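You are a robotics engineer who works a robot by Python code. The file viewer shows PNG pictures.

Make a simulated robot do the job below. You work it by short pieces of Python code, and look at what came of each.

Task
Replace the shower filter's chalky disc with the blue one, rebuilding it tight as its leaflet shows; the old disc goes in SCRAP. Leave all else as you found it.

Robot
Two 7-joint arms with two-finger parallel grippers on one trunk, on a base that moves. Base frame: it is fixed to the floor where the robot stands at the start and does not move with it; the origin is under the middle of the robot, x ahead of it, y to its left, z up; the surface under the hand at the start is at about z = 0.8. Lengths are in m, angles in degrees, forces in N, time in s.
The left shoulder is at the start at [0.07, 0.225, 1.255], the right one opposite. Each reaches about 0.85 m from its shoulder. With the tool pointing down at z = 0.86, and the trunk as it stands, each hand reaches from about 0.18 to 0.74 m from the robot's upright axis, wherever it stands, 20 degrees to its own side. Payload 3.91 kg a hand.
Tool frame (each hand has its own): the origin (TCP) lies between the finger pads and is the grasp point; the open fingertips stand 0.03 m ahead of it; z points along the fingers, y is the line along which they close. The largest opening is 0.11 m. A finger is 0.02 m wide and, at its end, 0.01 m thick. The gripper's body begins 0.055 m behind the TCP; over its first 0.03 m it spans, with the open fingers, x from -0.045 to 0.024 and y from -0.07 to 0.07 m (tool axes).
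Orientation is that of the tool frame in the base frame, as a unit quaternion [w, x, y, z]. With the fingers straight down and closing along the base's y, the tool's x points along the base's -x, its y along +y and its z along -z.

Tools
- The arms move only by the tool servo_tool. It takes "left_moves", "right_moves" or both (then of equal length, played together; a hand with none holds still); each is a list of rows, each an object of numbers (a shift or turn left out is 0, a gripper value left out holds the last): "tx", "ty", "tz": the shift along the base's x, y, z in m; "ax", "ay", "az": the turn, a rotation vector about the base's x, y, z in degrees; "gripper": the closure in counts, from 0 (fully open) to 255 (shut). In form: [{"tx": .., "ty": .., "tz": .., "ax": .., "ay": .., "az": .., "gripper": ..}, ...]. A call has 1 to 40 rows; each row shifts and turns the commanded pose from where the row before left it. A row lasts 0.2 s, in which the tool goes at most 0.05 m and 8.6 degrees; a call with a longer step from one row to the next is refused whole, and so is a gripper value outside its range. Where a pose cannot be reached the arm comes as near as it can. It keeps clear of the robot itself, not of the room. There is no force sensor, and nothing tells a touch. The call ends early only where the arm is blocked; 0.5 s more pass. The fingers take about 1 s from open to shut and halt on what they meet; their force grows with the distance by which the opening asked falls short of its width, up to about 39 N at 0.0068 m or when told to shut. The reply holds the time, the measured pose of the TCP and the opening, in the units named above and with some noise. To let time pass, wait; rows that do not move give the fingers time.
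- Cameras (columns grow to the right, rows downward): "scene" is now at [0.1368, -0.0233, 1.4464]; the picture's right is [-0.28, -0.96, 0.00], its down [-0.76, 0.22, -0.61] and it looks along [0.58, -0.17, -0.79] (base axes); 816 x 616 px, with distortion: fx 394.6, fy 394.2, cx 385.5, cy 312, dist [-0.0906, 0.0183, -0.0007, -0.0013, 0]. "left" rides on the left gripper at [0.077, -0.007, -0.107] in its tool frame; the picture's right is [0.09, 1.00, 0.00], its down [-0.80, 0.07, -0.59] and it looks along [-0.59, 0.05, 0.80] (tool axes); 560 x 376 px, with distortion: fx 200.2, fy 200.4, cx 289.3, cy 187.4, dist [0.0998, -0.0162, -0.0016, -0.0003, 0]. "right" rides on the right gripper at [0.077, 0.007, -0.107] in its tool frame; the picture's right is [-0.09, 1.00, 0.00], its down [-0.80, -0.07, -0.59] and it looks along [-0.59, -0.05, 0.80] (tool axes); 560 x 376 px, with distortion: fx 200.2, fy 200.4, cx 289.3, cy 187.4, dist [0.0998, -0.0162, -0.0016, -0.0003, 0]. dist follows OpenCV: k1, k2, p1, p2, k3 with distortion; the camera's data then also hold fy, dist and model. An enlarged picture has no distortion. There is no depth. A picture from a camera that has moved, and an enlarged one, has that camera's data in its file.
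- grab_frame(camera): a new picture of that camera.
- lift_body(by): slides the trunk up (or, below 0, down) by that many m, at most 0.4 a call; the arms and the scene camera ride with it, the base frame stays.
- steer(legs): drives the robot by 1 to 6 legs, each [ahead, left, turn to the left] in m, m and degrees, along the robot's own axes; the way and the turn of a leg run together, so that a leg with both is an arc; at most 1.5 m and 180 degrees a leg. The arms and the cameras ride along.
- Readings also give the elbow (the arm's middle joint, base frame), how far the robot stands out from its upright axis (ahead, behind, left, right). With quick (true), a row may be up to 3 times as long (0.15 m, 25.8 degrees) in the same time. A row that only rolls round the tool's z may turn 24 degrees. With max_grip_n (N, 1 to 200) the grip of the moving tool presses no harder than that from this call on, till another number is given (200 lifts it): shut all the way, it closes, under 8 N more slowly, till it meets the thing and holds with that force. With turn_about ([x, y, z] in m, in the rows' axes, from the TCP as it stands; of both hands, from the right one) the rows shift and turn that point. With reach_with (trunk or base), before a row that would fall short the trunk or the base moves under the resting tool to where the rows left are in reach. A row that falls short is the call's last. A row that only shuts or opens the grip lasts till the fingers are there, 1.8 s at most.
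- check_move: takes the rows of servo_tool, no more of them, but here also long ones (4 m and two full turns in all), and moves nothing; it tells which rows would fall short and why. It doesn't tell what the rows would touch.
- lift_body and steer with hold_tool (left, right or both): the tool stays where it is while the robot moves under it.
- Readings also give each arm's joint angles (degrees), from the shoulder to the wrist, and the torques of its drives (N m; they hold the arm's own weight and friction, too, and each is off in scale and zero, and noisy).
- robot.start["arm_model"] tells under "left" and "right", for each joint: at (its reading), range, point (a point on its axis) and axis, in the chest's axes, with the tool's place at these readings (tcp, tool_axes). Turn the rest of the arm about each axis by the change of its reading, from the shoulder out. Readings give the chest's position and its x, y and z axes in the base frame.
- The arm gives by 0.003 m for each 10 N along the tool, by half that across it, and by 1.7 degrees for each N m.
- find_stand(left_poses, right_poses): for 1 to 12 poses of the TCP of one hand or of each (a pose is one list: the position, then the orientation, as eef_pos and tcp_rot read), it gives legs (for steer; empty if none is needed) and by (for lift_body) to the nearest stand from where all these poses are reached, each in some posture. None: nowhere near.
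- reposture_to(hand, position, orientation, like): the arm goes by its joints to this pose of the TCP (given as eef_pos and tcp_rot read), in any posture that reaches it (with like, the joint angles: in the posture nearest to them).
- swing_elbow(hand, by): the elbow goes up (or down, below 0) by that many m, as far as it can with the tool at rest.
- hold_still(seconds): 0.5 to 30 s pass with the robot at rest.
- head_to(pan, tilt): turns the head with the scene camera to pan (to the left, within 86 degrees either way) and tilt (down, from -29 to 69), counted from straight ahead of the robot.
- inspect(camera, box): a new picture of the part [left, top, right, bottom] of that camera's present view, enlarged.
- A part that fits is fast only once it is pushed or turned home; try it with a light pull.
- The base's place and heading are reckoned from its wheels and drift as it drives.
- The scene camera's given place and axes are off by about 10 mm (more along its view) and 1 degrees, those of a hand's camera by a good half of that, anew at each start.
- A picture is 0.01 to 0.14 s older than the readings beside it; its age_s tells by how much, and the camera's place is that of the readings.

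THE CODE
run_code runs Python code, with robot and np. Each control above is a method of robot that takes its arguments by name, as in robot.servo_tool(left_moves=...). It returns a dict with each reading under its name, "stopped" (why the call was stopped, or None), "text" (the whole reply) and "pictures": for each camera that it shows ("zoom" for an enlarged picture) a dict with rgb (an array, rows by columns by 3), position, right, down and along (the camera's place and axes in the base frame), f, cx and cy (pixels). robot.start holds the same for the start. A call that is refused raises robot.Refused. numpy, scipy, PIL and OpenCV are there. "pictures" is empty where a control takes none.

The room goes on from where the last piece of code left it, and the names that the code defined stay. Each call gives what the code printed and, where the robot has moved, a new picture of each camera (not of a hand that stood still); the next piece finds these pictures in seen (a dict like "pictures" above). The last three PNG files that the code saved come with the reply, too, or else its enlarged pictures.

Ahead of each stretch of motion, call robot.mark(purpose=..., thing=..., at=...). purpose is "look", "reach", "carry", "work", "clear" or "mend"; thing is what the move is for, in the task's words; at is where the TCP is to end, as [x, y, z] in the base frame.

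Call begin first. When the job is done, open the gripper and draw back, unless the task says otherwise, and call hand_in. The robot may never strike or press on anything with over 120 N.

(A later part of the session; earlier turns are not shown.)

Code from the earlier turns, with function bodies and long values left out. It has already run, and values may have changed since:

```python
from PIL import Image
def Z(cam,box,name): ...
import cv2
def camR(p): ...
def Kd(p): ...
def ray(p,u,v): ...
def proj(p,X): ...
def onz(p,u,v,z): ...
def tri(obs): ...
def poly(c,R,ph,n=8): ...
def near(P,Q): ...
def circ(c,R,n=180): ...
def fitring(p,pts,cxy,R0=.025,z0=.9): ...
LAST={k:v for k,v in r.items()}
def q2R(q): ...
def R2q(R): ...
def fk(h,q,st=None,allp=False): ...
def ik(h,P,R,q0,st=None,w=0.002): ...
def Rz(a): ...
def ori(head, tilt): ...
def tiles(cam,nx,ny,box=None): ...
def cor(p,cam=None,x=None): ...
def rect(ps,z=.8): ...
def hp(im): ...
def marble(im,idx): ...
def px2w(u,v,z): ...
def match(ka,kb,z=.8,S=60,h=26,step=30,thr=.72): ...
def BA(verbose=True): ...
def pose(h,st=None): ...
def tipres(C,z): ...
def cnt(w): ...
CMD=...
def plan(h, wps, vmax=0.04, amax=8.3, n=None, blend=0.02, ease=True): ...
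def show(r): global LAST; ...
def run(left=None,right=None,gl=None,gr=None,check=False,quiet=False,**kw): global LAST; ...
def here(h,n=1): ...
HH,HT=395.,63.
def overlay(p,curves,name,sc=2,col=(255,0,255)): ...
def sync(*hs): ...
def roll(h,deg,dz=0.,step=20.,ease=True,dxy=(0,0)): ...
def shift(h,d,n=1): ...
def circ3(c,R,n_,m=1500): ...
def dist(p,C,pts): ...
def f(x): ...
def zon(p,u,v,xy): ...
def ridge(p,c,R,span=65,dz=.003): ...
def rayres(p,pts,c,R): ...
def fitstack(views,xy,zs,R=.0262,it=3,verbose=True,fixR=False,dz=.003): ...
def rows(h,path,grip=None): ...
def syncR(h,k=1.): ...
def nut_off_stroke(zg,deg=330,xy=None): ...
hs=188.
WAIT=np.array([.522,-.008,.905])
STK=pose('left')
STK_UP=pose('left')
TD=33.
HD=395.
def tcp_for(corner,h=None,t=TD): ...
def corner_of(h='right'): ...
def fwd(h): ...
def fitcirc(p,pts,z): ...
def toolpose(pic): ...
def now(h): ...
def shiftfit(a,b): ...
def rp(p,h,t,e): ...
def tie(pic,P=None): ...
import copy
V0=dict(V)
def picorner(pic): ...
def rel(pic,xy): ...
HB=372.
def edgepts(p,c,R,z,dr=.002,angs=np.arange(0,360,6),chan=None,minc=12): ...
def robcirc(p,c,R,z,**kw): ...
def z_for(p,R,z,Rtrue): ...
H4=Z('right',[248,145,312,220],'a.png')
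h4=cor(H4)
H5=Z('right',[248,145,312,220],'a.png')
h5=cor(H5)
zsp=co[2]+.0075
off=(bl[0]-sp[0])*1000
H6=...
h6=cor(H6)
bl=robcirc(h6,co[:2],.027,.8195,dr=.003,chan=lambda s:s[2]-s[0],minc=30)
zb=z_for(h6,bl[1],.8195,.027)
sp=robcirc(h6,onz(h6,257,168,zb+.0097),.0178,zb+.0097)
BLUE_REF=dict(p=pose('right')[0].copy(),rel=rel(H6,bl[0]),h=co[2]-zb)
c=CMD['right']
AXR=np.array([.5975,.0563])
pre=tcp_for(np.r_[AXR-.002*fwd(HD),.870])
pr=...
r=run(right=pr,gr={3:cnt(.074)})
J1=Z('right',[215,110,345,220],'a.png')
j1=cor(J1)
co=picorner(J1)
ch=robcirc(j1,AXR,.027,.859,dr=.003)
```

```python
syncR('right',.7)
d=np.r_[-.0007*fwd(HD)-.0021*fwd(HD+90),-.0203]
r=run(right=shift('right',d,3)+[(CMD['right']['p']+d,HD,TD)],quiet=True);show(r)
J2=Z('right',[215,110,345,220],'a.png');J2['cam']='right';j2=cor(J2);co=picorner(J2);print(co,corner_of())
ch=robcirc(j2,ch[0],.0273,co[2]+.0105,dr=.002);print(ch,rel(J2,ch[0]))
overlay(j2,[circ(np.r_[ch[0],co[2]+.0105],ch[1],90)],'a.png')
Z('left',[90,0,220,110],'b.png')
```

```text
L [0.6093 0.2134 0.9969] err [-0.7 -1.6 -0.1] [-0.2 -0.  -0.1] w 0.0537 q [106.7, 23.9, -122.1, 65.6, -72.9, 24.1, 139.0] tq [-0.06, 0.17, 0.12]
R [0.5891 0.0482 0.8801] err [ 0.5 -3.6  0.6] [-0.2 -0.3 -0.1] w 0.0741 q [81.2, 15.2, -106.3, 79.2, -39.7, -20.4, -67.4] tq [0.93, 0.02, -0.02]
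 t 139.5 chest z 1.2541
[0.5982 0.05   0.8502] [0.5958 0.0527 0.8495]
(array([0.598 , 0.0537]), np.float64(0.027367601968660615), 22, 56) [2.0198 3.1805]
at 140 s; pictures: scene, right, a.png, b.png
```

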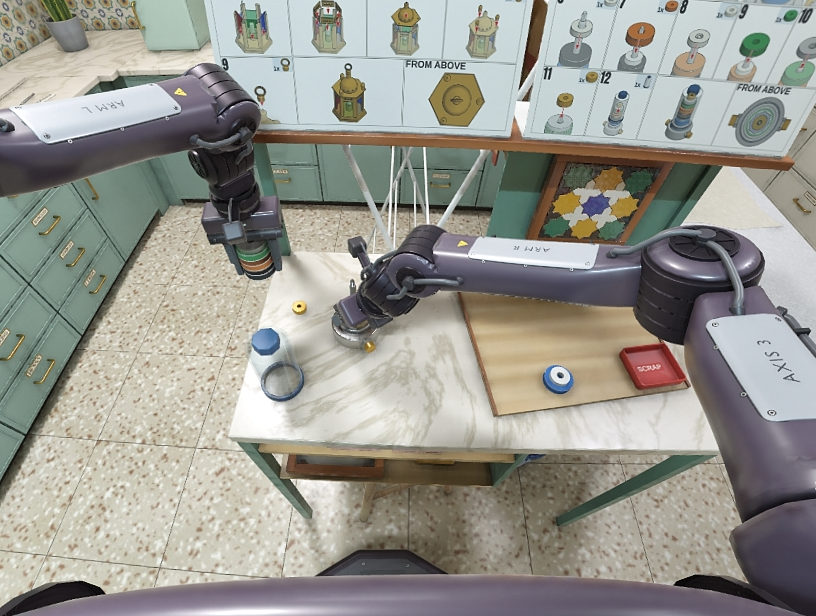

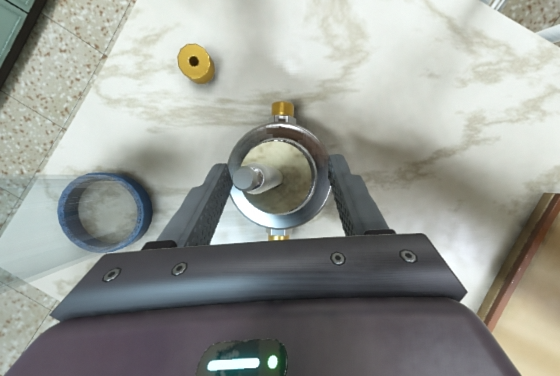

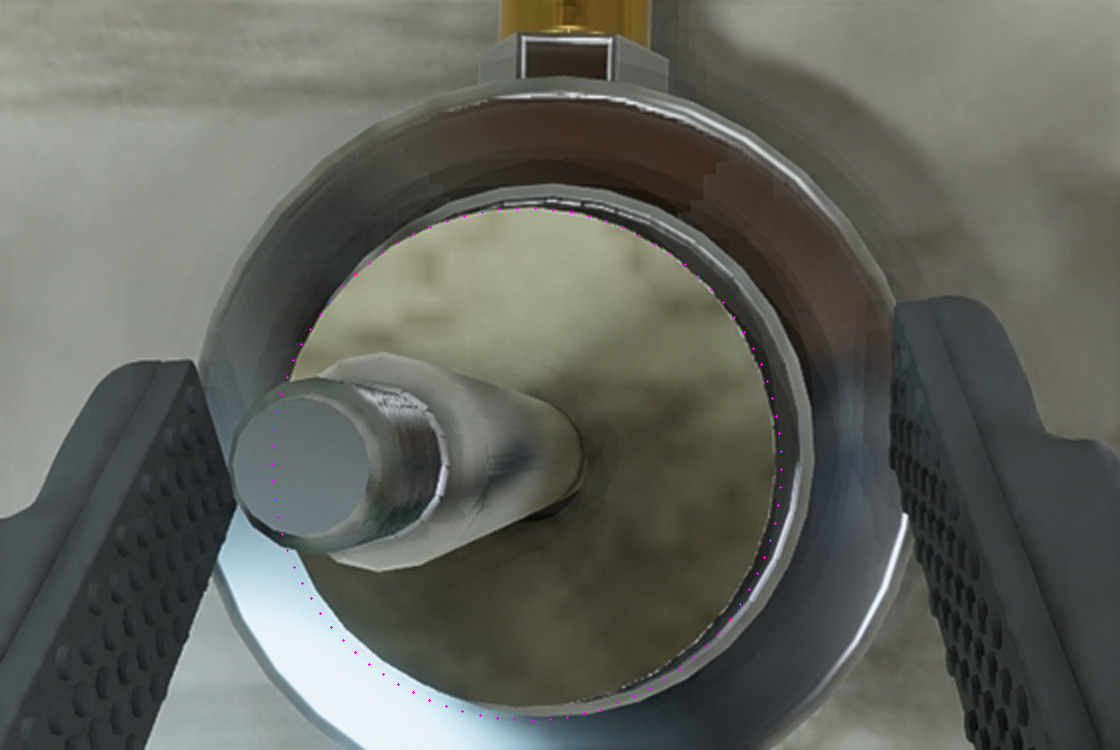

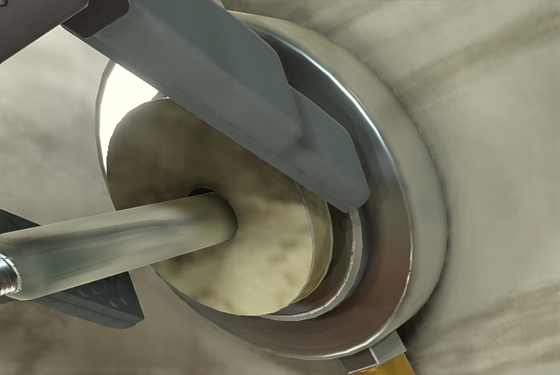

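```python
d=np.r_[.0012*fwd(HD)+.0023*fwd(HD+90),-.0008]
r=run(right=shift('right',d,1)*2,gr={1:255},max_grip_n=15,quiet=True);show(r)
CHG=dict(p=pose('right')[0].copy(),cmd=CMD['right']['p'].copy())
J3=Z('right',[215,110,345,220],'a.png');J3['cam']='right';print(picorner(J3),corner_of())
robot.mark(purpose='carry',thing='chalky disc',at=[.495,-.525,.84])
r=run(right=shift('right',[0,0,.03],4))
J4=Z('right',[215,110,345,220],'b.png');J4['cam']='right'
Z('left',[70,0,220,120],'c.png')
```

```text
L [0.6094 0.2134 0.9968] err [-0.6 -1.6 -0.2] [-0.2 -0.  -0.1] w 0.0537 q [106.7, 23.9, -122.1, 65.6, -72.9, 24.1, 139.0] tq [-0.1, 0.09, 0.12]
R [0.5895 0.0509 0.8779] err [ 1.2 -3.5 -0.8] [-0.  -0.  -0.1] w 0.0522 q [81.0, 14.7, -106.2, 78.6, -39.7, -20.1, -67.4] tq [0.96, -0.08, -0.02]
 t 141.7 chest z 1.2541
[0.596  0.0544 0.848 ] [0.596  0.0554 0.8473]
L [0.6093 0.2135 0.9969] err [-0.7 -1.5 -0.1] [-0.2 -0.  -0.1] w 0.0537 q [106.8, 23.9, -122.1, 65.6, -72.9, 24.1, 139.0] tq [-0.03, 0.15, 0.12]
R [0.5903 0.0506 0.9074] err [ 2.  -3.8 -1.3] [-0.  -0.  -0.1] w 0.0522 q [83.6, 15.7, -104.0, 81.1, -43.6, -19.6, -65.4] tq [0.93, -0.11, 0.01]
 t 142.8 chest z 1.2541
at 143 s; pictures: scene, right, a.png, b.png, c.png
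```

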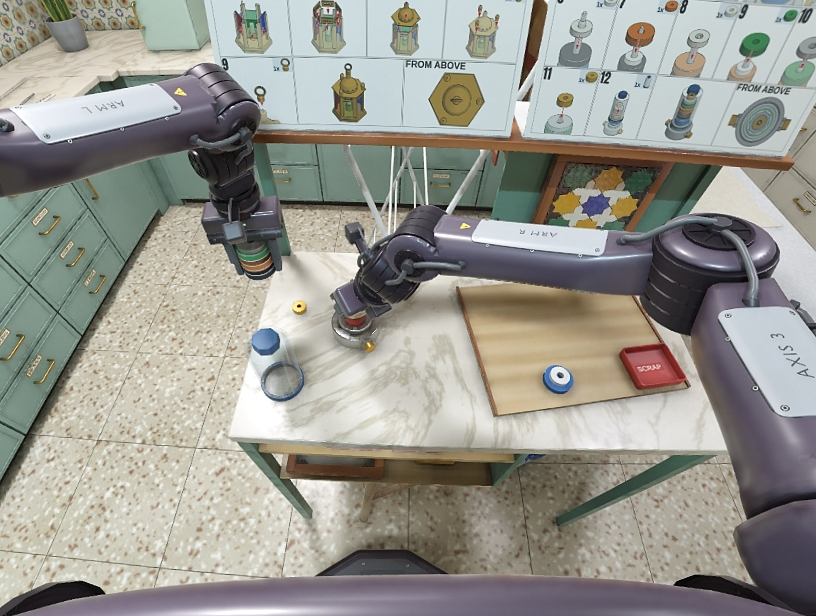

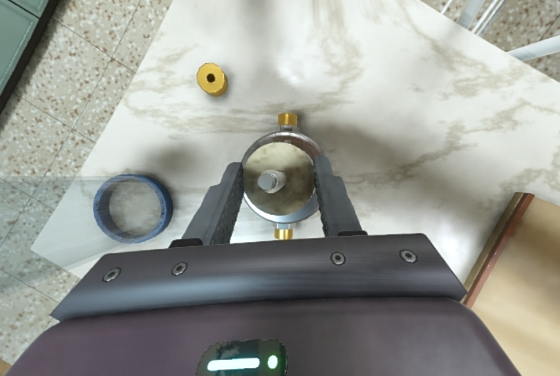

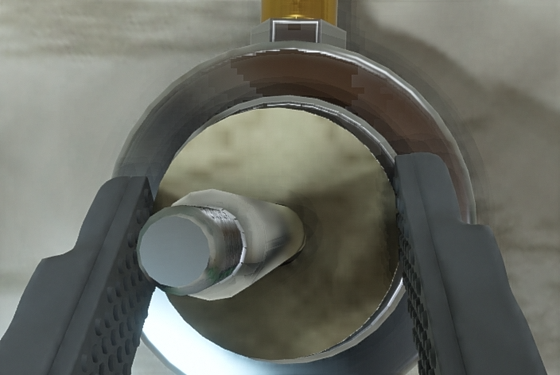

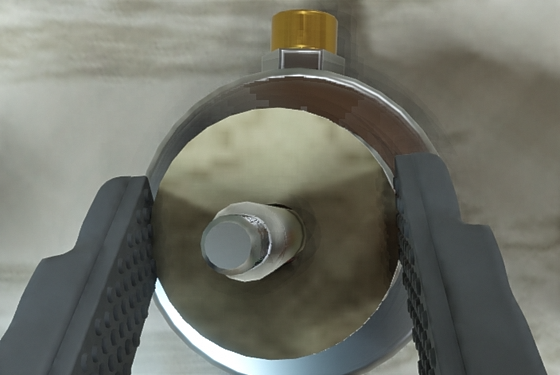

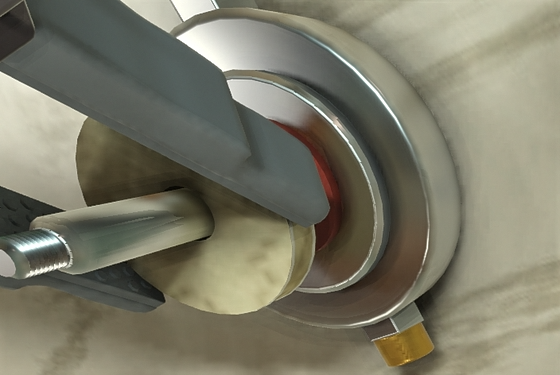

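```python
SC=Z('scene',[608,332,698,398],'a.png');SC['cam']='scene'
j=[p for p in V0['r0']]
best=None
for p in j:
    uv=proj(cor(p),[.5,-.525,.82])[0]
    if 0<uv[0]<560 and 0<uv[1]<375: best=p;print(uv)
for i,p in enumerate([j[0],j[3]]): Image.fromarray(cv2.resize(p['rgb'],None,fx=2,fy=2,interpolation=cv2.INTER_CUBIC)).save('bc'[i]+'.png')
```

```text
[269.1516  95.3076]
at 143 s; pictures: a.png, b.png, c.png
```

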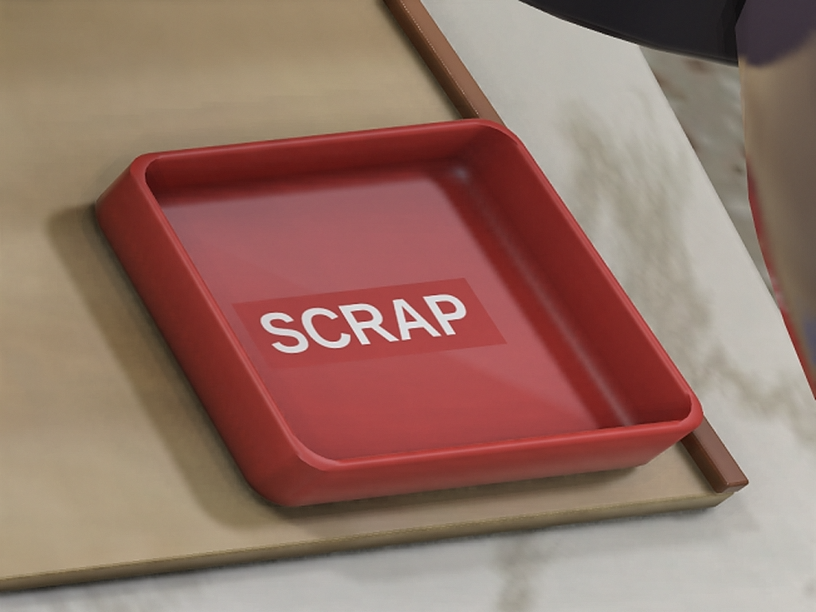

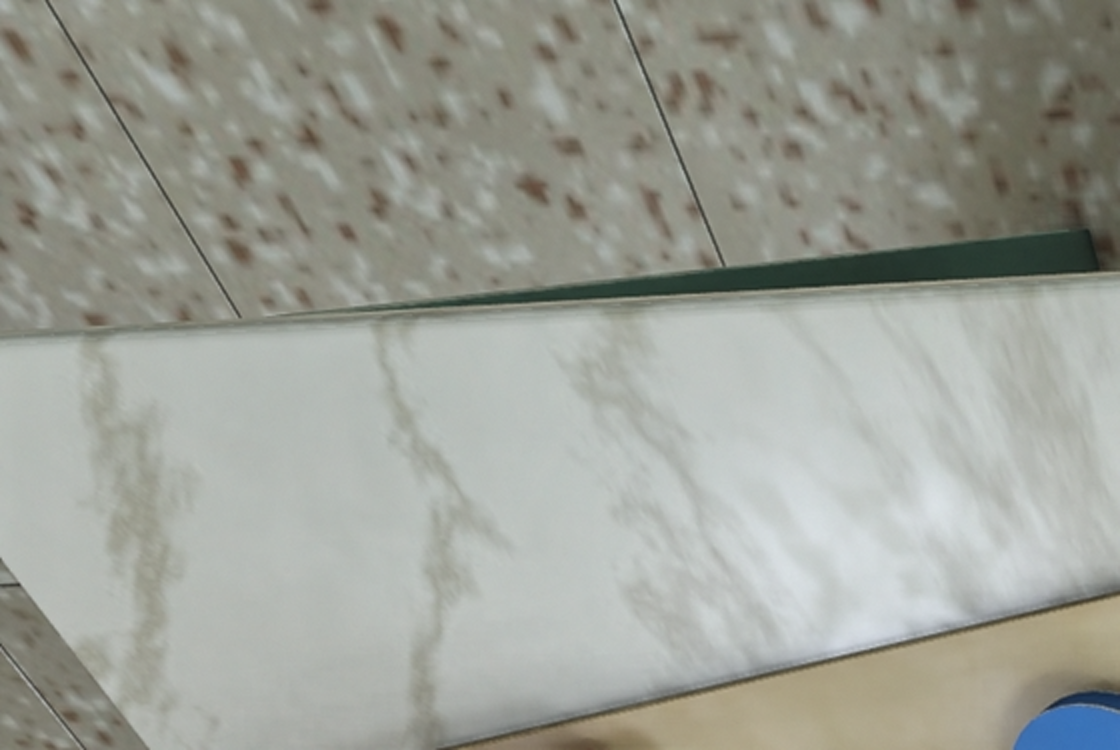

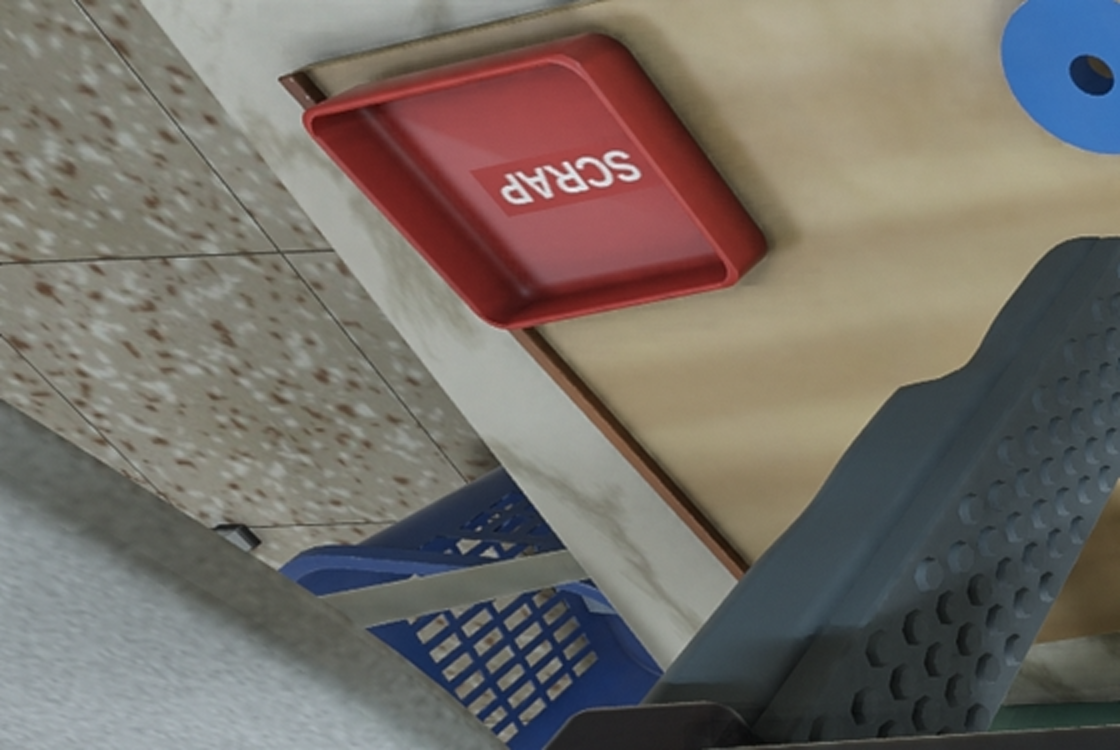

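```python
sc=cor(SC);b=onz(sc,96,212,.8065);print(b,zon(sc,134,160,b[:2]))
b2=onz(sc,285,505,.8065);print(b2,zon(sc,325,472,b2[:2]))
zr=.828
E={'far':[(165,160),(480,125)],'right':[(515,142),(691,410)],'near':[(670,422),(335,460)],'left':[(300,445),(147,180)]}
EW={k:np.array([onz(sc,u,v,zr)[:2] for u,v in p]) for k,p in E.items()}
for k,v in EW.items(): print(k,v.ravel(),np.degrees(np.arctan2(*(v[1]-v[0])[::-1])).round(1))
ht=6.5;f_,l_=fwd(ht),fwd(ht+90)
a,b_=(EW['far']@f_).mean(),(EW['near']@f_).mean();c_,d_=(EW['left']@l_).mean(),(EW['right']@l_).mean()
SCR=(a+b_)/2*f_+(c_+d_)/2*l_;print(SCR,'inner',a-b_,c_-d_)
for z in(.807,.81,.813): print(z,onz(sc,370,324,z))
print(tri([(sc,370,324),(cor(j[3]),283,90)]))
```

```text
[ 0.533  -0.4702  0.8065] 0.8282488110332802
[ 0.4548 -0.4844  0.8065] 0.8231794856659731
far [ 0.5346 -0.4767  0.545  -0.5577] -82.7
right [ 0.5401 -0.5641  0.4682 -0.5713] -174.3
near [ 0.4651 -0.565   0.4554 -0.4842] 96.9
left [ 0.4591 -0.4778  0.529  -0.4702] 6.2
[ 0.5    -0.5207] inner 0.07988021893085323 0.0942492441895667
0.807 [ 0.5018 -0.5242  0.807 ]
0.81 [ 0.5002 -0.5217  0.81  ]
0.813 [ 0.4985 -0.5193  0.813 ]
(array([ 0.4998, -0.5209,  0.812 ]), [0.0008, 0.0008])
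at 143 s; pictures: none, as the robot has not moved
```

```python
c=CMD['right'];HS=366.5
err=pose('right')[0]-c['p'];c['p']=c['p']+np.array([.001,-.003,-.001])   # the offset that stayed over the last three readings
up=c['p']+[0,0,.086]
hov=tcp_for(np.r_[SCR-.002*fwd(HS),.820],HS)
pr=plan('right',[(up,HD,TD)],vmax=.014)
CMD_s=copy.deepcopy(CMD);CMD['right']=dict(p=pr[-1][0],h=HD,t=TD)
pr+=plan('right',[(up+[-.008,-.03,.002],HD,TD),(hov+[0,.02,.07],HS,TD),(hov+[0,0,.03],HS,TD)],vmax=.045,blend=.03)
pr+=[(hov+[0,0,z],HS,TD) for z in(.017,.007,0)]
CMD.update(CMD_s);run(right=pr,check=True)
r=run(right=pr)
K1=Z('right',[190,100,370,250],'a.png');K1['cam']='right';print(picorner(K1),corner_of())
K2=Z('scene',[315,260,395,350],'b.png');K2['cam']='scene'
Z('scene',[608,332,698,398],'c.png')
```

```text
26 every row is in reach
L [0.6096 0.2128 0.997 ] err [-0.4 -2.2  0. ] [-0.1  0.1 -0.1] w 0.0537 q [106.7, 23.7, -122.2, 65.2, -72.9, 24.3, 138.8] tq [-0.1, 0.13, 0.08]
R [ 0.4899 -0.5214  0.8507] err [-0.2  0.5  0.1] [-0.   0.2 -0. ] w 0.0522 q [74.8, 86.0, -109.3, 88.1, -22.5, 2.2, -93.6] tq [1.0, 0.13, -0.03]
 t 149.0 chest z 1.2533
[ 0.4984 -0.5224  0.8202] [ 0.4977 -0.5205  0.8201]
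at 149 s; pictures: scene, right, a.png, b.png, c.png
```

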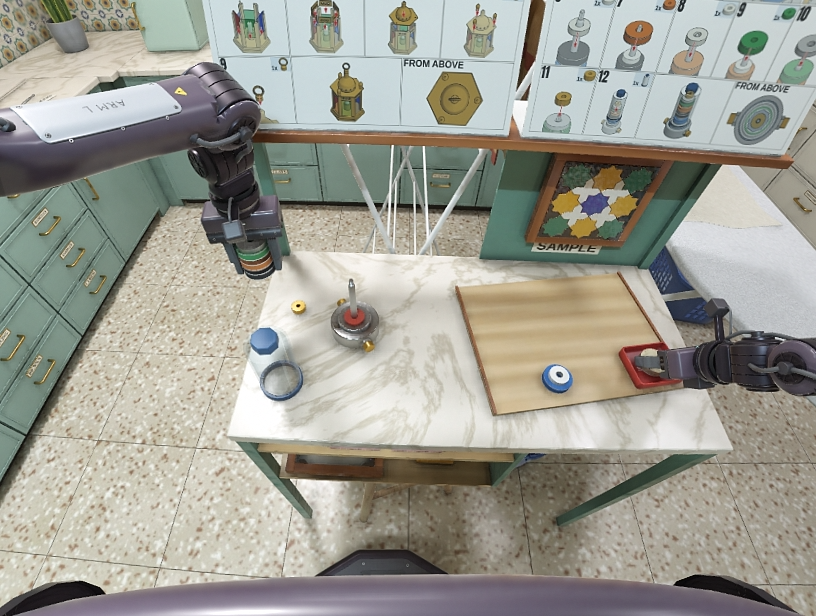

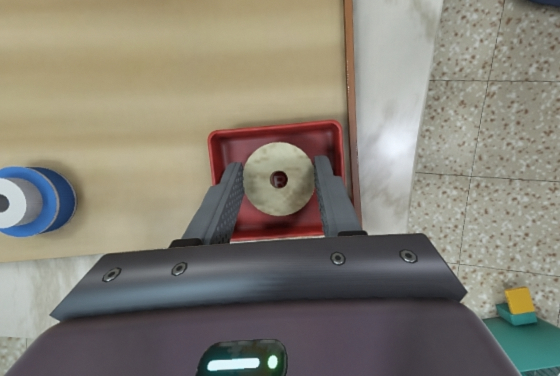

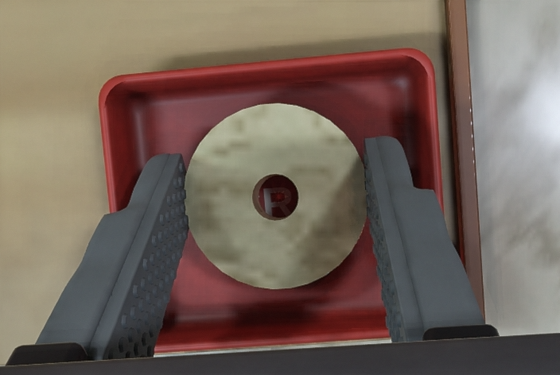

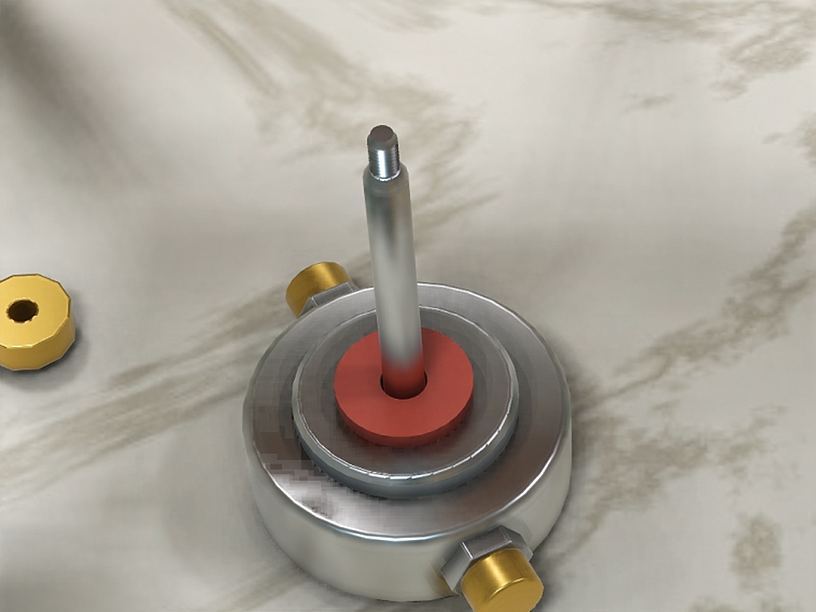

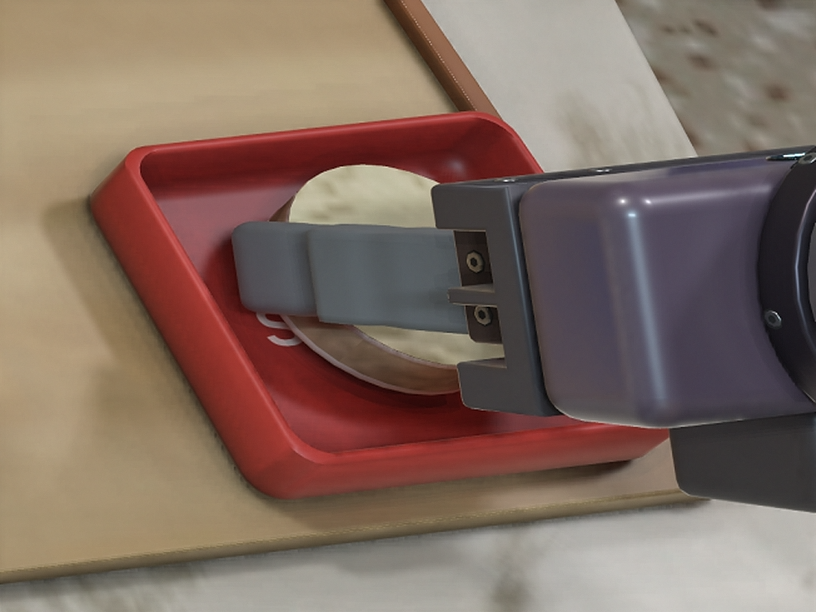

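```python
r=run(right=shift('right',[0,0,-.0078],2),quiet=True)
robot.mark(purpose='clear',thing='chalky disc',at=[.49,-.521,.885])
r=run(right=here('right'),gr={0:cnt(.063)},quiet=True);show(r)
c=CMD['right']
bxy=(BLUE_REF['p']-.01*ori(HB,TD)[:,0]+.03*ori(HB,TD)[:,2])[:2]+(BLUE_REF['rel'][0]*fwd(HB)+BLUE_REF['rel'][1]*fwd(HB+90))/1000;print(bxy)
pre=tcp_for(np.r_[bxy-.0015*fwd(HB),.826],HB)
pr=plan('right',[(c['p']+[0,0,.045],HS,TD),(pre+[0,0,.034],HB,TD),(pre,HB,TD)],vmax=.03,blend=.018)
robot.mark(purpose='reach',thing='blue disc',at=list(map(float,pre-[0,0,.017])))
r=run(right=pr+pr[-1:],gr={3:cnt(.072)})
H7=Z('right',[235,135,325,225],'a.png');H7['cam']='right';h7=cor(H7);co=picorner(H7);print(co,corner_of())
bl=robcirc(h7,co[:2],.027,.8195,dr=.004,chan=lambda s:s[2]-s[0],minc=30);zb=z_for(h7,bl[1],.8195,.027)
print(bl,'blue rel',rel(H7,bl[0]),'h',co[2]-zb)
Z('scene',[608,332,698,398],'c.png')
```

```text
L [0.6096 0.2127 0.9969] err [-0.4 -2.3 -0.1] [-0.1  0.1 -0.1] w 0.0537 q [106.7, 23.7, -122.2, 65.2, -72.9, 24.3, 138.8] tq [-0.07, 0.11, 0.1]
R [ 0.4905 -0.5224  0.8424] err [ 0.4 -0.5 -0.4] [-0.  -0.1  0.1] w 0.0631 q [73.8, 85.1, -109.7, 87.1, -21.0, 2.4, -93.3] tq [1.1, 0.13, -0.02]
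 t 150.8 chest z 1.2533
[ 0.4737 -0.323 ]
L [0.6095 0.2131 0.9969] err [-0.5 -1.9 -0.1] [-0.1  0.1 -0.1] w 0.0537 q [106.9, 23.7, -122.1, 65.2, -73.1, 24.4, 138.8] tq [-0.19, 0.2, 0.09]
R [ 0.4647 -0.3243  0.8592] err [0.2 0.7 2.6] [-0.2 -0.3 -0.2] w 0.0721 q [75.4, 81.4, -111.1, 115.0, -22.9, -23.5, -84.7] tq [0.96, 0.1, 0.06]
 t 153.5 chest z 1.253
[ 0.4734 -0.3244  0.8296] [ 0.4727 -0.3228  0.8286]
(array([ 0.4749, -0.3243]), np.float64(0.02719791487099796), 60, 60) blue rel [ 1.5378 -0.1974] h 0.008846843068990085
at 153 s; pictures: scene, right, a.png, c.png
```

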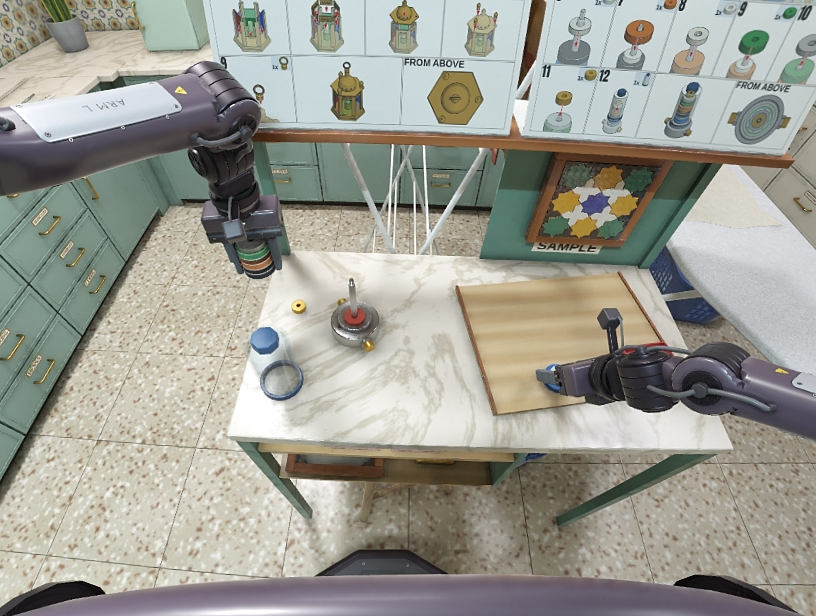

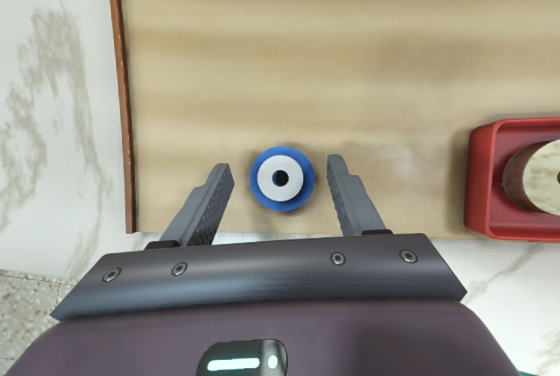

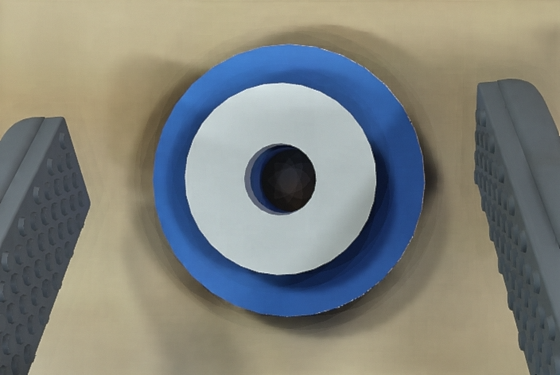

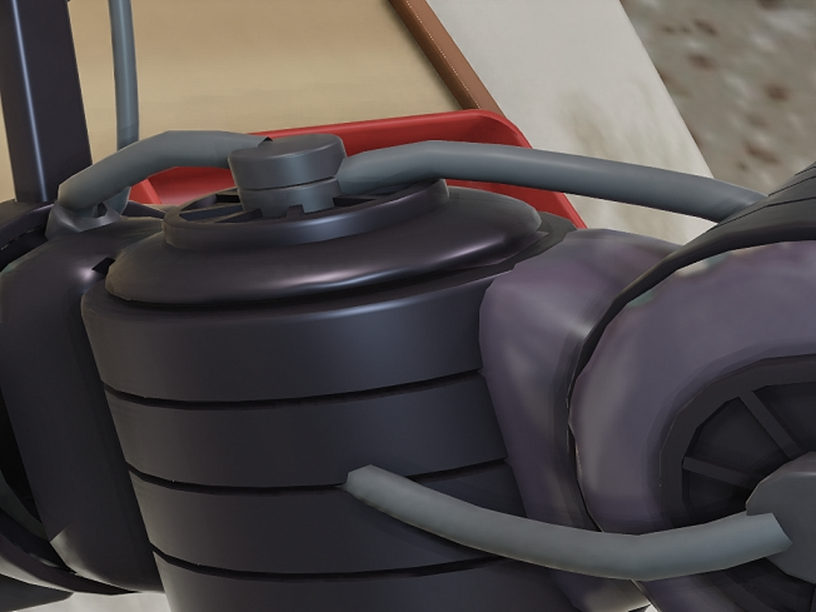

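```python
d=np.r_[.0003*fwd(HB),-.0172]
r=run(right=shift('right',d,3),quiet=True);show(r)
H8=Z('right',[235,135,325,225],'a.png');H8['cam']='right';h8=cor(H8);co=picorner(H8);print(co,corner_of())
bl=robcirc(h8,co[:2],.027,.8195,dr=.004,chan=lambda s:s[2]-s[0],minc=30);zb=z_for(h8,bl[1],.8195,.0271)
rl=rel(H8,bl[0]);print(bl,'blue rel',rl,'h',co[2]-zb)
```

```text
L [0.6096 0.2128 0.997 ] err [-0.4 -2.2  0. ] [-0.1  0.1 -0.1] w 0.0537 q [106.9, 23.6, -122.1, 65.2, -73.1, 24.4, 138.8] tq [-0.06, 0.19, 0.13]
R [ 0.4645 -0.3248  0.8419] err [-0.3  0.1  2.5] [-0.2 -0.3 -0.2] w 0.0721 q [73.2, 79.5, -112.0, 112.7, -19.6, -23.5, -85.8] tq [1.13, 0.02, -0.08]
 t 154.5 chest z 1.2531
[ 0.4727 -0.3248  0.8118] [ 0.4725 -0.3233  0.8113]
(array([ 0.4739, -0.3241]), np.float64(0.02720838274891024), 60, 60) blue rel [1.3141 0.5238] h -0.008318159168350547
at 154 s; pictures: scene, right, a.png
```

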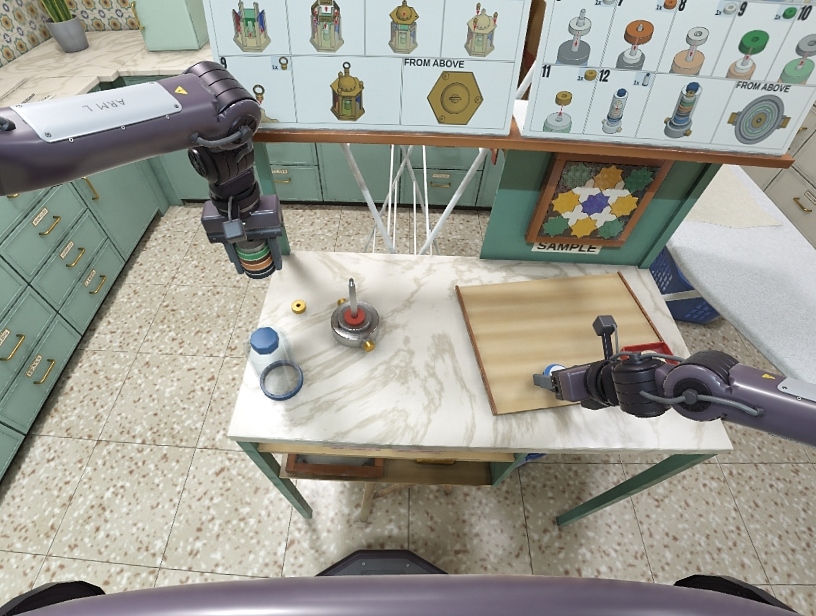

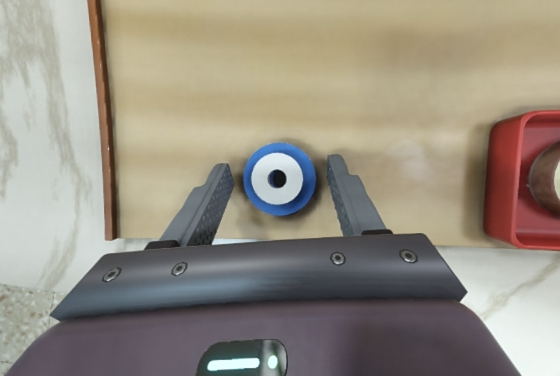

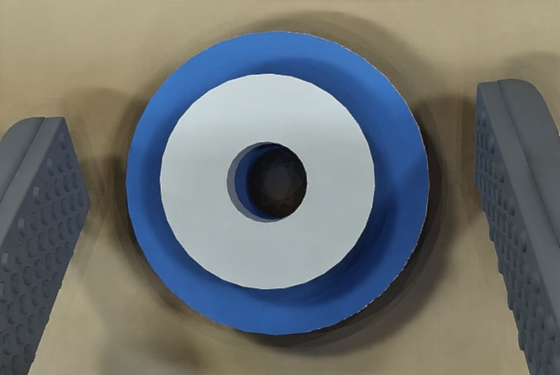

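```python
r=run(right=shift('right',[0,.0003,-.0023],1)*2,gr={1:255},max_grip_n=20,quiet=True);show(r)
H9=Z('right',[235,135,325,225],'b.png');H9['cam']='right';h9=cor(H9);co=picorner(H9)
bl=robcirc(h9,co[:2],.027,.8195,dr=.003,chan=lambda s:s[2]-s[0],minc=30);zb=z_for(h9,bl[1],.8195,.0271);print(bl,rel(H9,bl[0]),co[2]-zb)
c=CMD['right']
tgt=tcp_for(np.r_[.5965,.0553,.9635])
robot.mark(purpose='carry',thing='blue disc with spacer',at=list(map(float,tcp_for([.5965,.0553,.848]))))
pr=[(c['p']+[0,0,.004],HB,TD)]
CMD_s=copy.deepcopy(CMD);CMD['right']=dict(p=pr[-1][0],h=HB,t=TD)
pr+=plan('right',[(c['p']+[0,0,.05],HB,TD),(tgt+[-.025,-.08,.008],HD,TD),(tgt+[0,0,.006],HD,TD)],vmax=.028,blend=.04)
pr+=[(tgt+[0,0,.002],HD,TD),(tgt,HD,TD),(tgt,HD,TD)]
CMD.update(CMD_s)
r=run(right=pr)
P1=Z('right',[248,145,312,220],'a.png');P1['cam']='right';print(picorner(P1),corner_of())
P2=Z('left',[0,30,130,130],'c.png');P2['cam']='left'
```

```text
L [0.6095 0.213  0.997 ] err [-0.5 -2.   0. ] [-0.1  0.1 -0.1] w 0.0537 q [106.9, 23.6, -122.1, 65.2, -73.1, 24.4, 138.8] tq [-0.03, 0.16, 0.15]
R [ 0.4644 -0.326   0.8394] err [-0.4 -1.4  2.3] [ 0.2 -0.  -0.2] w 0.053 q [72.9, 79.2, -112.0, 112.2, -19.5, -22.9, -85.7] tq [0.97, 0.09, -0.06]
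 t 155.9 chest z 1.2531
(array([ 0.4732, -0.3256]), np.float64(0.02702278949756683), 55, 55) [1.2392 0.6288] -0.010878966131924628
L [0.6095 0.2144 0.997 ] err [-0.5 -0.6  0. ] [-0.2 -0.  -0.1] w 0.0537 q [107.3, 23.9, -122.0, 65.7, -73.3, 24.4, 138.9] tq [-0.11, 0.18, 0.16]
R [0.5903 0.0503 0.996 ] err [ 0.3 -0.4  1.9] [-0.2 -0.4 -0. ] w 0.053 q [89.6, 18.3, -94.6, 86.5, -56.4, -18.0, -61.6] tq [1.01, -0.08, -0.03]
 t 161.3 chest z 1.2494
[0.5976 0.0533 0.9674] [0.597  0.0548 0.9654]
at 161 s; pictures: scene, right, b.png, a.png, c.png
```

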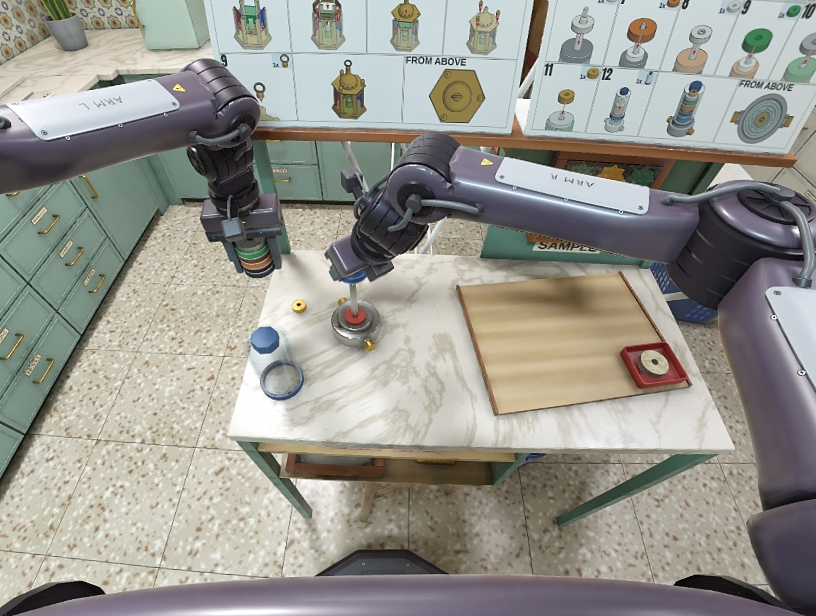

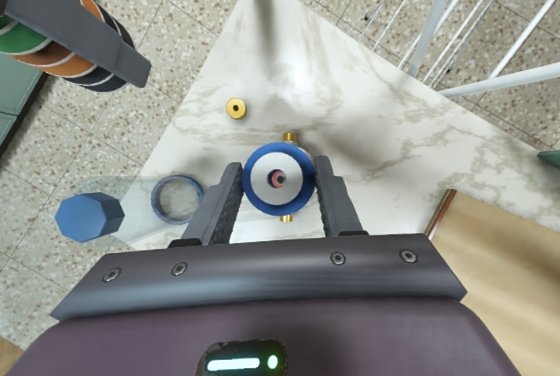

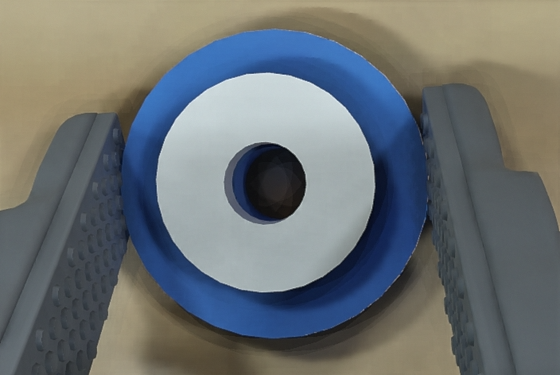

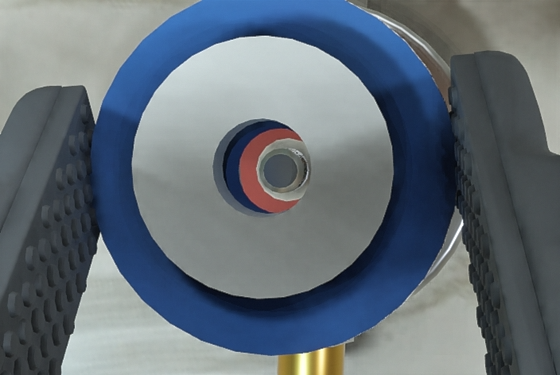

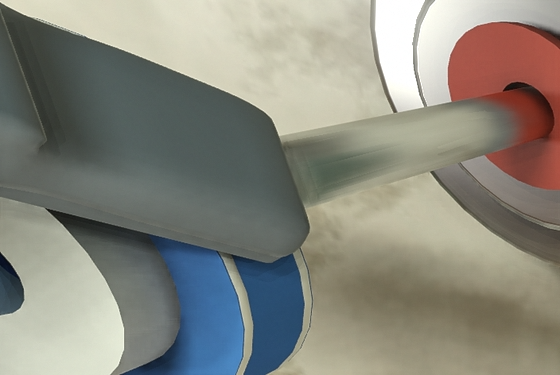

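```python
p1=cor(P1);co=picorner(P1);zt=co[2]+.0109
bl=robcirc(p1,co[:2]+.001*fwd(HD),.027,zt,dr=.002,chan=lambda s:s[2]-s[0],minc=25);print(bl,rel(P1,bl[0]))
sp=robcirc(p1,onz(p1,263,167,zt+.0097),.0178,zt+.0097);print('spacer',(sp[0]-bl[0])*1000,sp[1])
tip=onz(p1,279,171,co[2]-(corner_of()[2]-.9486));print('tip-blue',(tip[:2]-bl[0])*1000)
```

```text
(array([0.5982, 0.0546]), np.float64(0.02704064557246002), 40, 40) [1.2278 0.6708]
spacer [0.3925 0.8222] 0.01801502914640867
tip-blue [-0.9437  1.0996]
at 161 s; pictures: none, as the robot has not moved
```

```python
c=CMD['right'];p0=c['p'].copy()
pr=[(p0+[-.0009,.001,-.004],HD,TD),(p0+[-.0009,.001,-.010],HD,TD),(p0+[-.0009,.001,-.017],HD,TD),(p0+[-.0009,.001,-.024],HD,TD)]
r=run(right=pr+pr[-1:])
P3=Z('right',[248,145,312,220],'a.png');P3['cam']='right';p3=cor(P3);co=picorner(P3);print(co,corner_of())
zt=co[2]+.0109
bl=robcirc(p3,co[:2]+.001*fwd(HD),.027,zt,dr=.002,chan=lambda s:s[2]-s[0],minc=25);print(bl,rel(P3,bl[0]))
print(proj(p3,np.r_[bl[0],co[2]-(corner_of()[2]-.9486)]))
```

```text
L [0.6095 0.2143 0.9971] err [-0.5 -0.7  0.1] [-0.2 -0.  -0.1] w 0.0537 q [107.3, 23.9, -122.0, 65.7, -73.3, 24.4, 138.9] tq [-0.06, 0.12, 0.16]
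R [0.5903 0.0521 0.9716] err [1.2 0.4 1.5] [-0.2 -0.4 -0. ] w 0.053 q [87.4, 17.9, -96.1, 85.6, -53.6, -19.5, -63.0] tq [0.9, -0.31, 0.01]
 t 162.8 chest z 1.2494
[0.5963 0.0547 0.943 ] [0.597  0.0566 0.941 ]
(array([0.597, 0.056]), np.float64(0.027035462146418724), 34, 36) [1.2317 0.6775]
[[274.1199 171.7417]]
at 163 s; pictures: scene, right, a.png
```

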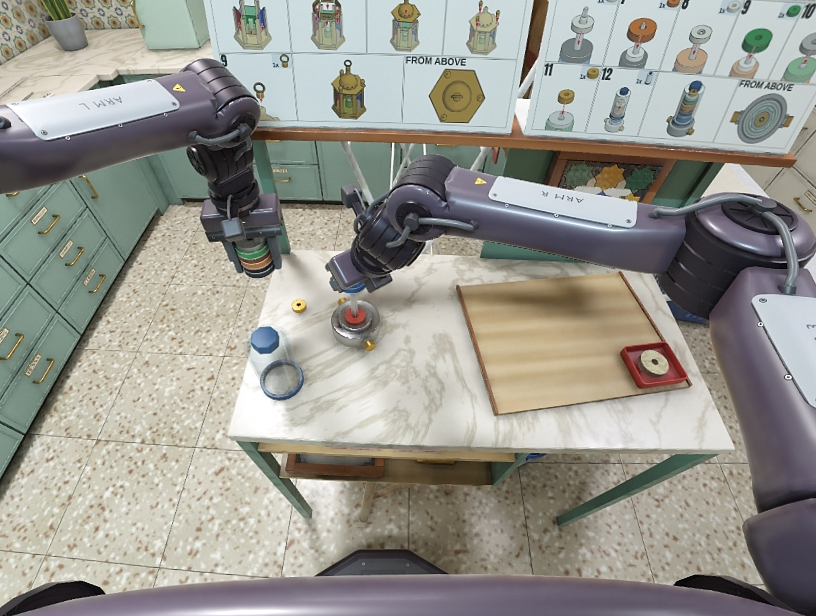

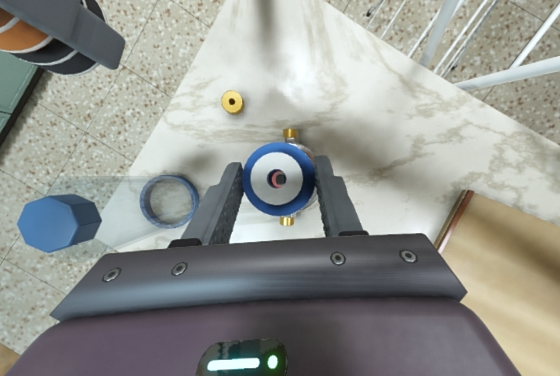

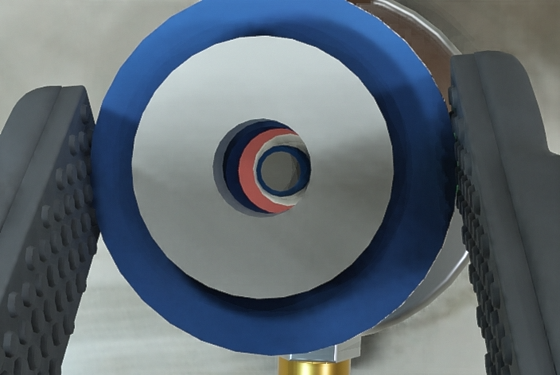

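```python
c=CMD['right'];p0=c['p']+np.r_[-.0009*fwd(HD+90),0]
zs_=[-.003,-.008,-.014,-.021,-.029,-.039,-.050,-.061,-.072,-.081,-.087,-.091,-.093]
r=run(right=[(p0+[0,0,z],HD,TD) for z in zs_]+[(p0+[0,0,-.093],HD,TD)]);print(corner_of(),LAST['right_joint torques'])
P4=Z('right',[215,110,345,220],'a.png');P4['cam']='right';print(picorner(P4))
Z('left',[90,0,220,110],'b.png');Z('scene',[325,295,385,345],'c.png')
```

```text
L [0.6095 0.2145 0.997 ] err [-0.5 -0.5  0. ] [-0.2 -0.  -0.1] w 0.0537 q [106.5, 23.9, -122.1, 65.6, -72.6, 23.9, 139.1] tq [-0.07, 0.14, 0.16]
R [0.5913 0.0513 0.879 ] err [1.7 0.3 1.9] [-0.2 -0.4 -0. ] w 0.053 q [78.1, 15.4, -102.7, 78.0, -40.4, -22.1, -71.0] tq [1.09, -0.09, -0.02]
 t 165.6 chest z 1.2588
[0.598  0.0558 0.8484] [16.45, 0.4, 7.98, 0.33, 1.09, -0.09, -0.02]
[0.5983 0.0538 0.85  ]
at 166 s; pictures: scene, right, a.png, b.png, c.png
```

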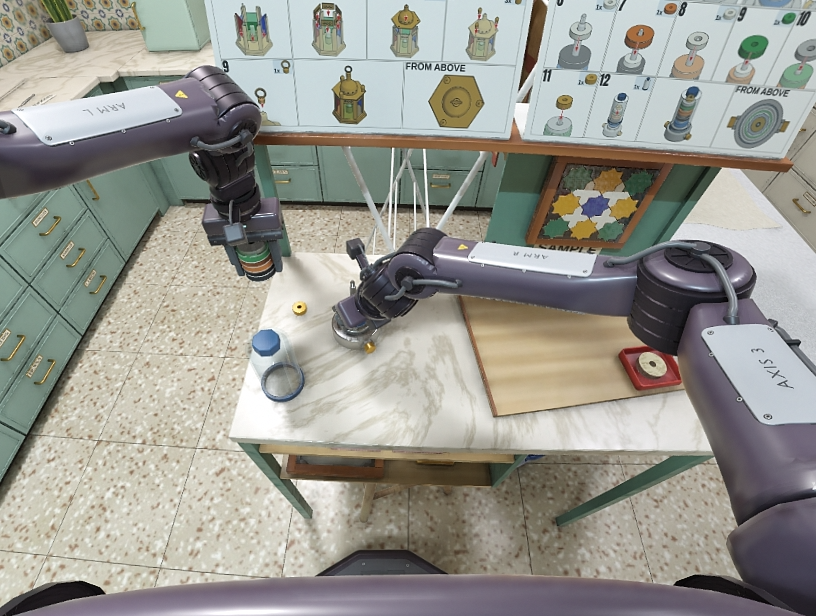

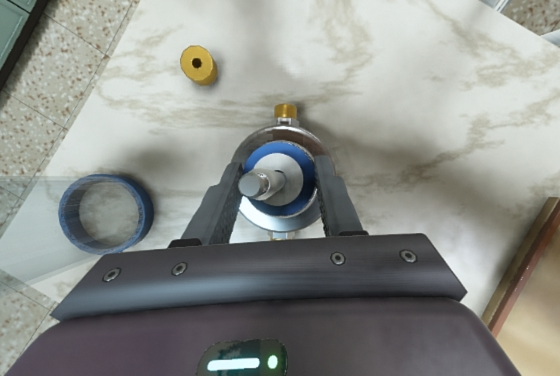

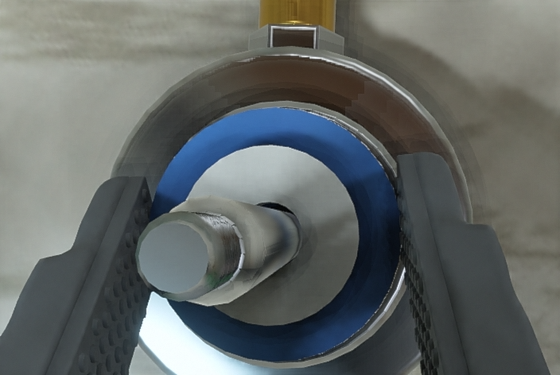

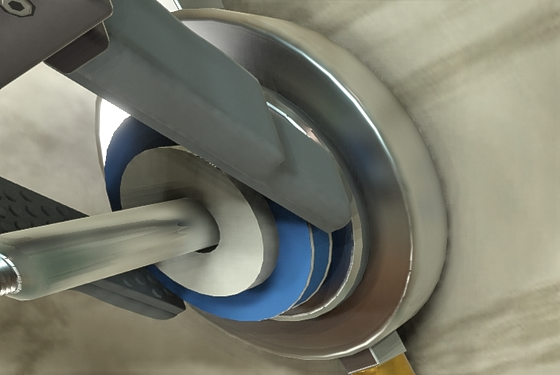

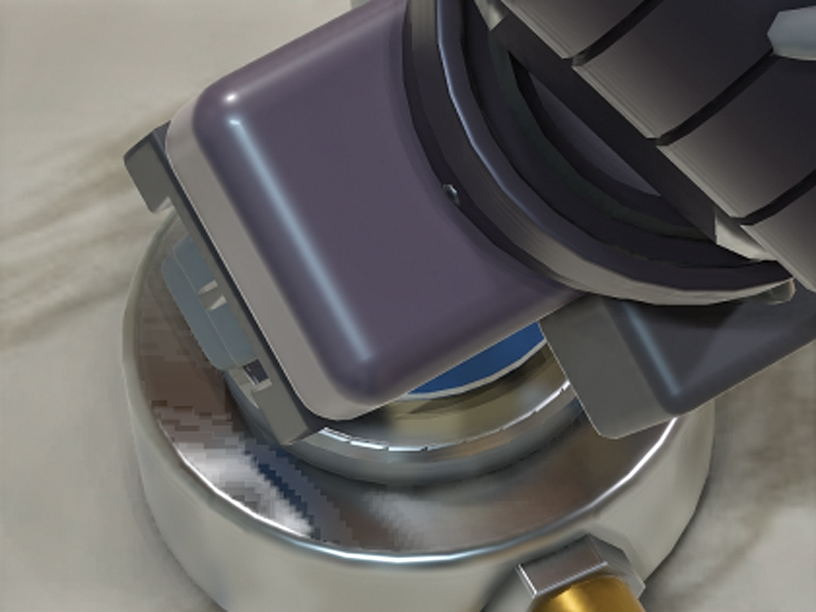

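```python
r=run(right=shift('right',[0,0,-.0015],1),quiet=True)
robot.mark(purpose='clear',thing='blue disc with spacer',at=list(map(float,WAIT)))
r=run(right=here('right'),gr={0:cnt(.076)},quiet=True);show(r)
c=CMD['right']
pr=plan('right',[(c['p']+np.r_[-.03*fwd(HD),.018],HD,TD+6),(WAIT,400,HT)],vmax=.025,amax=7)
tgtL=np.r_[STK_UP[0][:2],.996]
print(STK[0],STK_UP[0],pose('left')[0]-CMD['left']['p'])
pl=here('left',4)+plan('left',[(tgtL,hs,0)],vmax=.022);pl+=pl[-1:]
robot.mark(purpose='carry',thing='stack of filter discs',at=list(map(float,STK[0])))
r=run(left=pl,right=pr,gr={2:0})
Q1=Z('right',[200,0,360,200],'a.png');Q1['cam']='right'
Q2=Z('left',[215,60,375,230],'b.png');Q2['cam']='left'
Q3=Z('scene',[315,240,395,350],'c.png');Q3['cam']='scene'
```

```text
L [0.6095 0.2143 0.9968] err [-0.5 -0.7 -0.2] [-0.2 -0.  -0.1] w 0.0537 q [106.4, 23.9, -122.1, 65.6, -72.6, 23.9, 139.1] tq [-0.02, 0.08, 0.19]
R [0.5891 0.0494 0.876 ] err [-0.5 -1.6  0.4] [-0.1 -0.4  0. ] w 0.0758 q [77.9, 15.4, -102.8, 77.9, -40.1, -22.1, -71.1] tq [1.03, -0.16, 0.0]
 t 166.8 chest z 1.2587
[0.5972 0.0571 0.9012] [0.5965 0.0571 0.9984] [-0.0005 -0.0007 -0.0002]
L [0.5953 0.0579 0.9951] err [-1.2  0.8 -0.9] [-0.1  0.1 -0.1] w 0.0537 q [103.0, 5.6, -115.9, 59.4, -74.8, 23.4, 152.0] tq [-0.12, 0.22, 0.09]
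R [ 0.523  -0.0091  0.9047] err [ 1.  -1.1 -0.3] [ 0.  -0.2 -0.3] w 0.1096 q [72.6, 41.0, -118.7, 106.7, 17.4, -29.0, -103.8] tq [1.68, 0.23, -0.01]
 t 170.6 chest z 1.2566
at 171 s; pictures: scene, right, left, a.png, b.png, c.png
```

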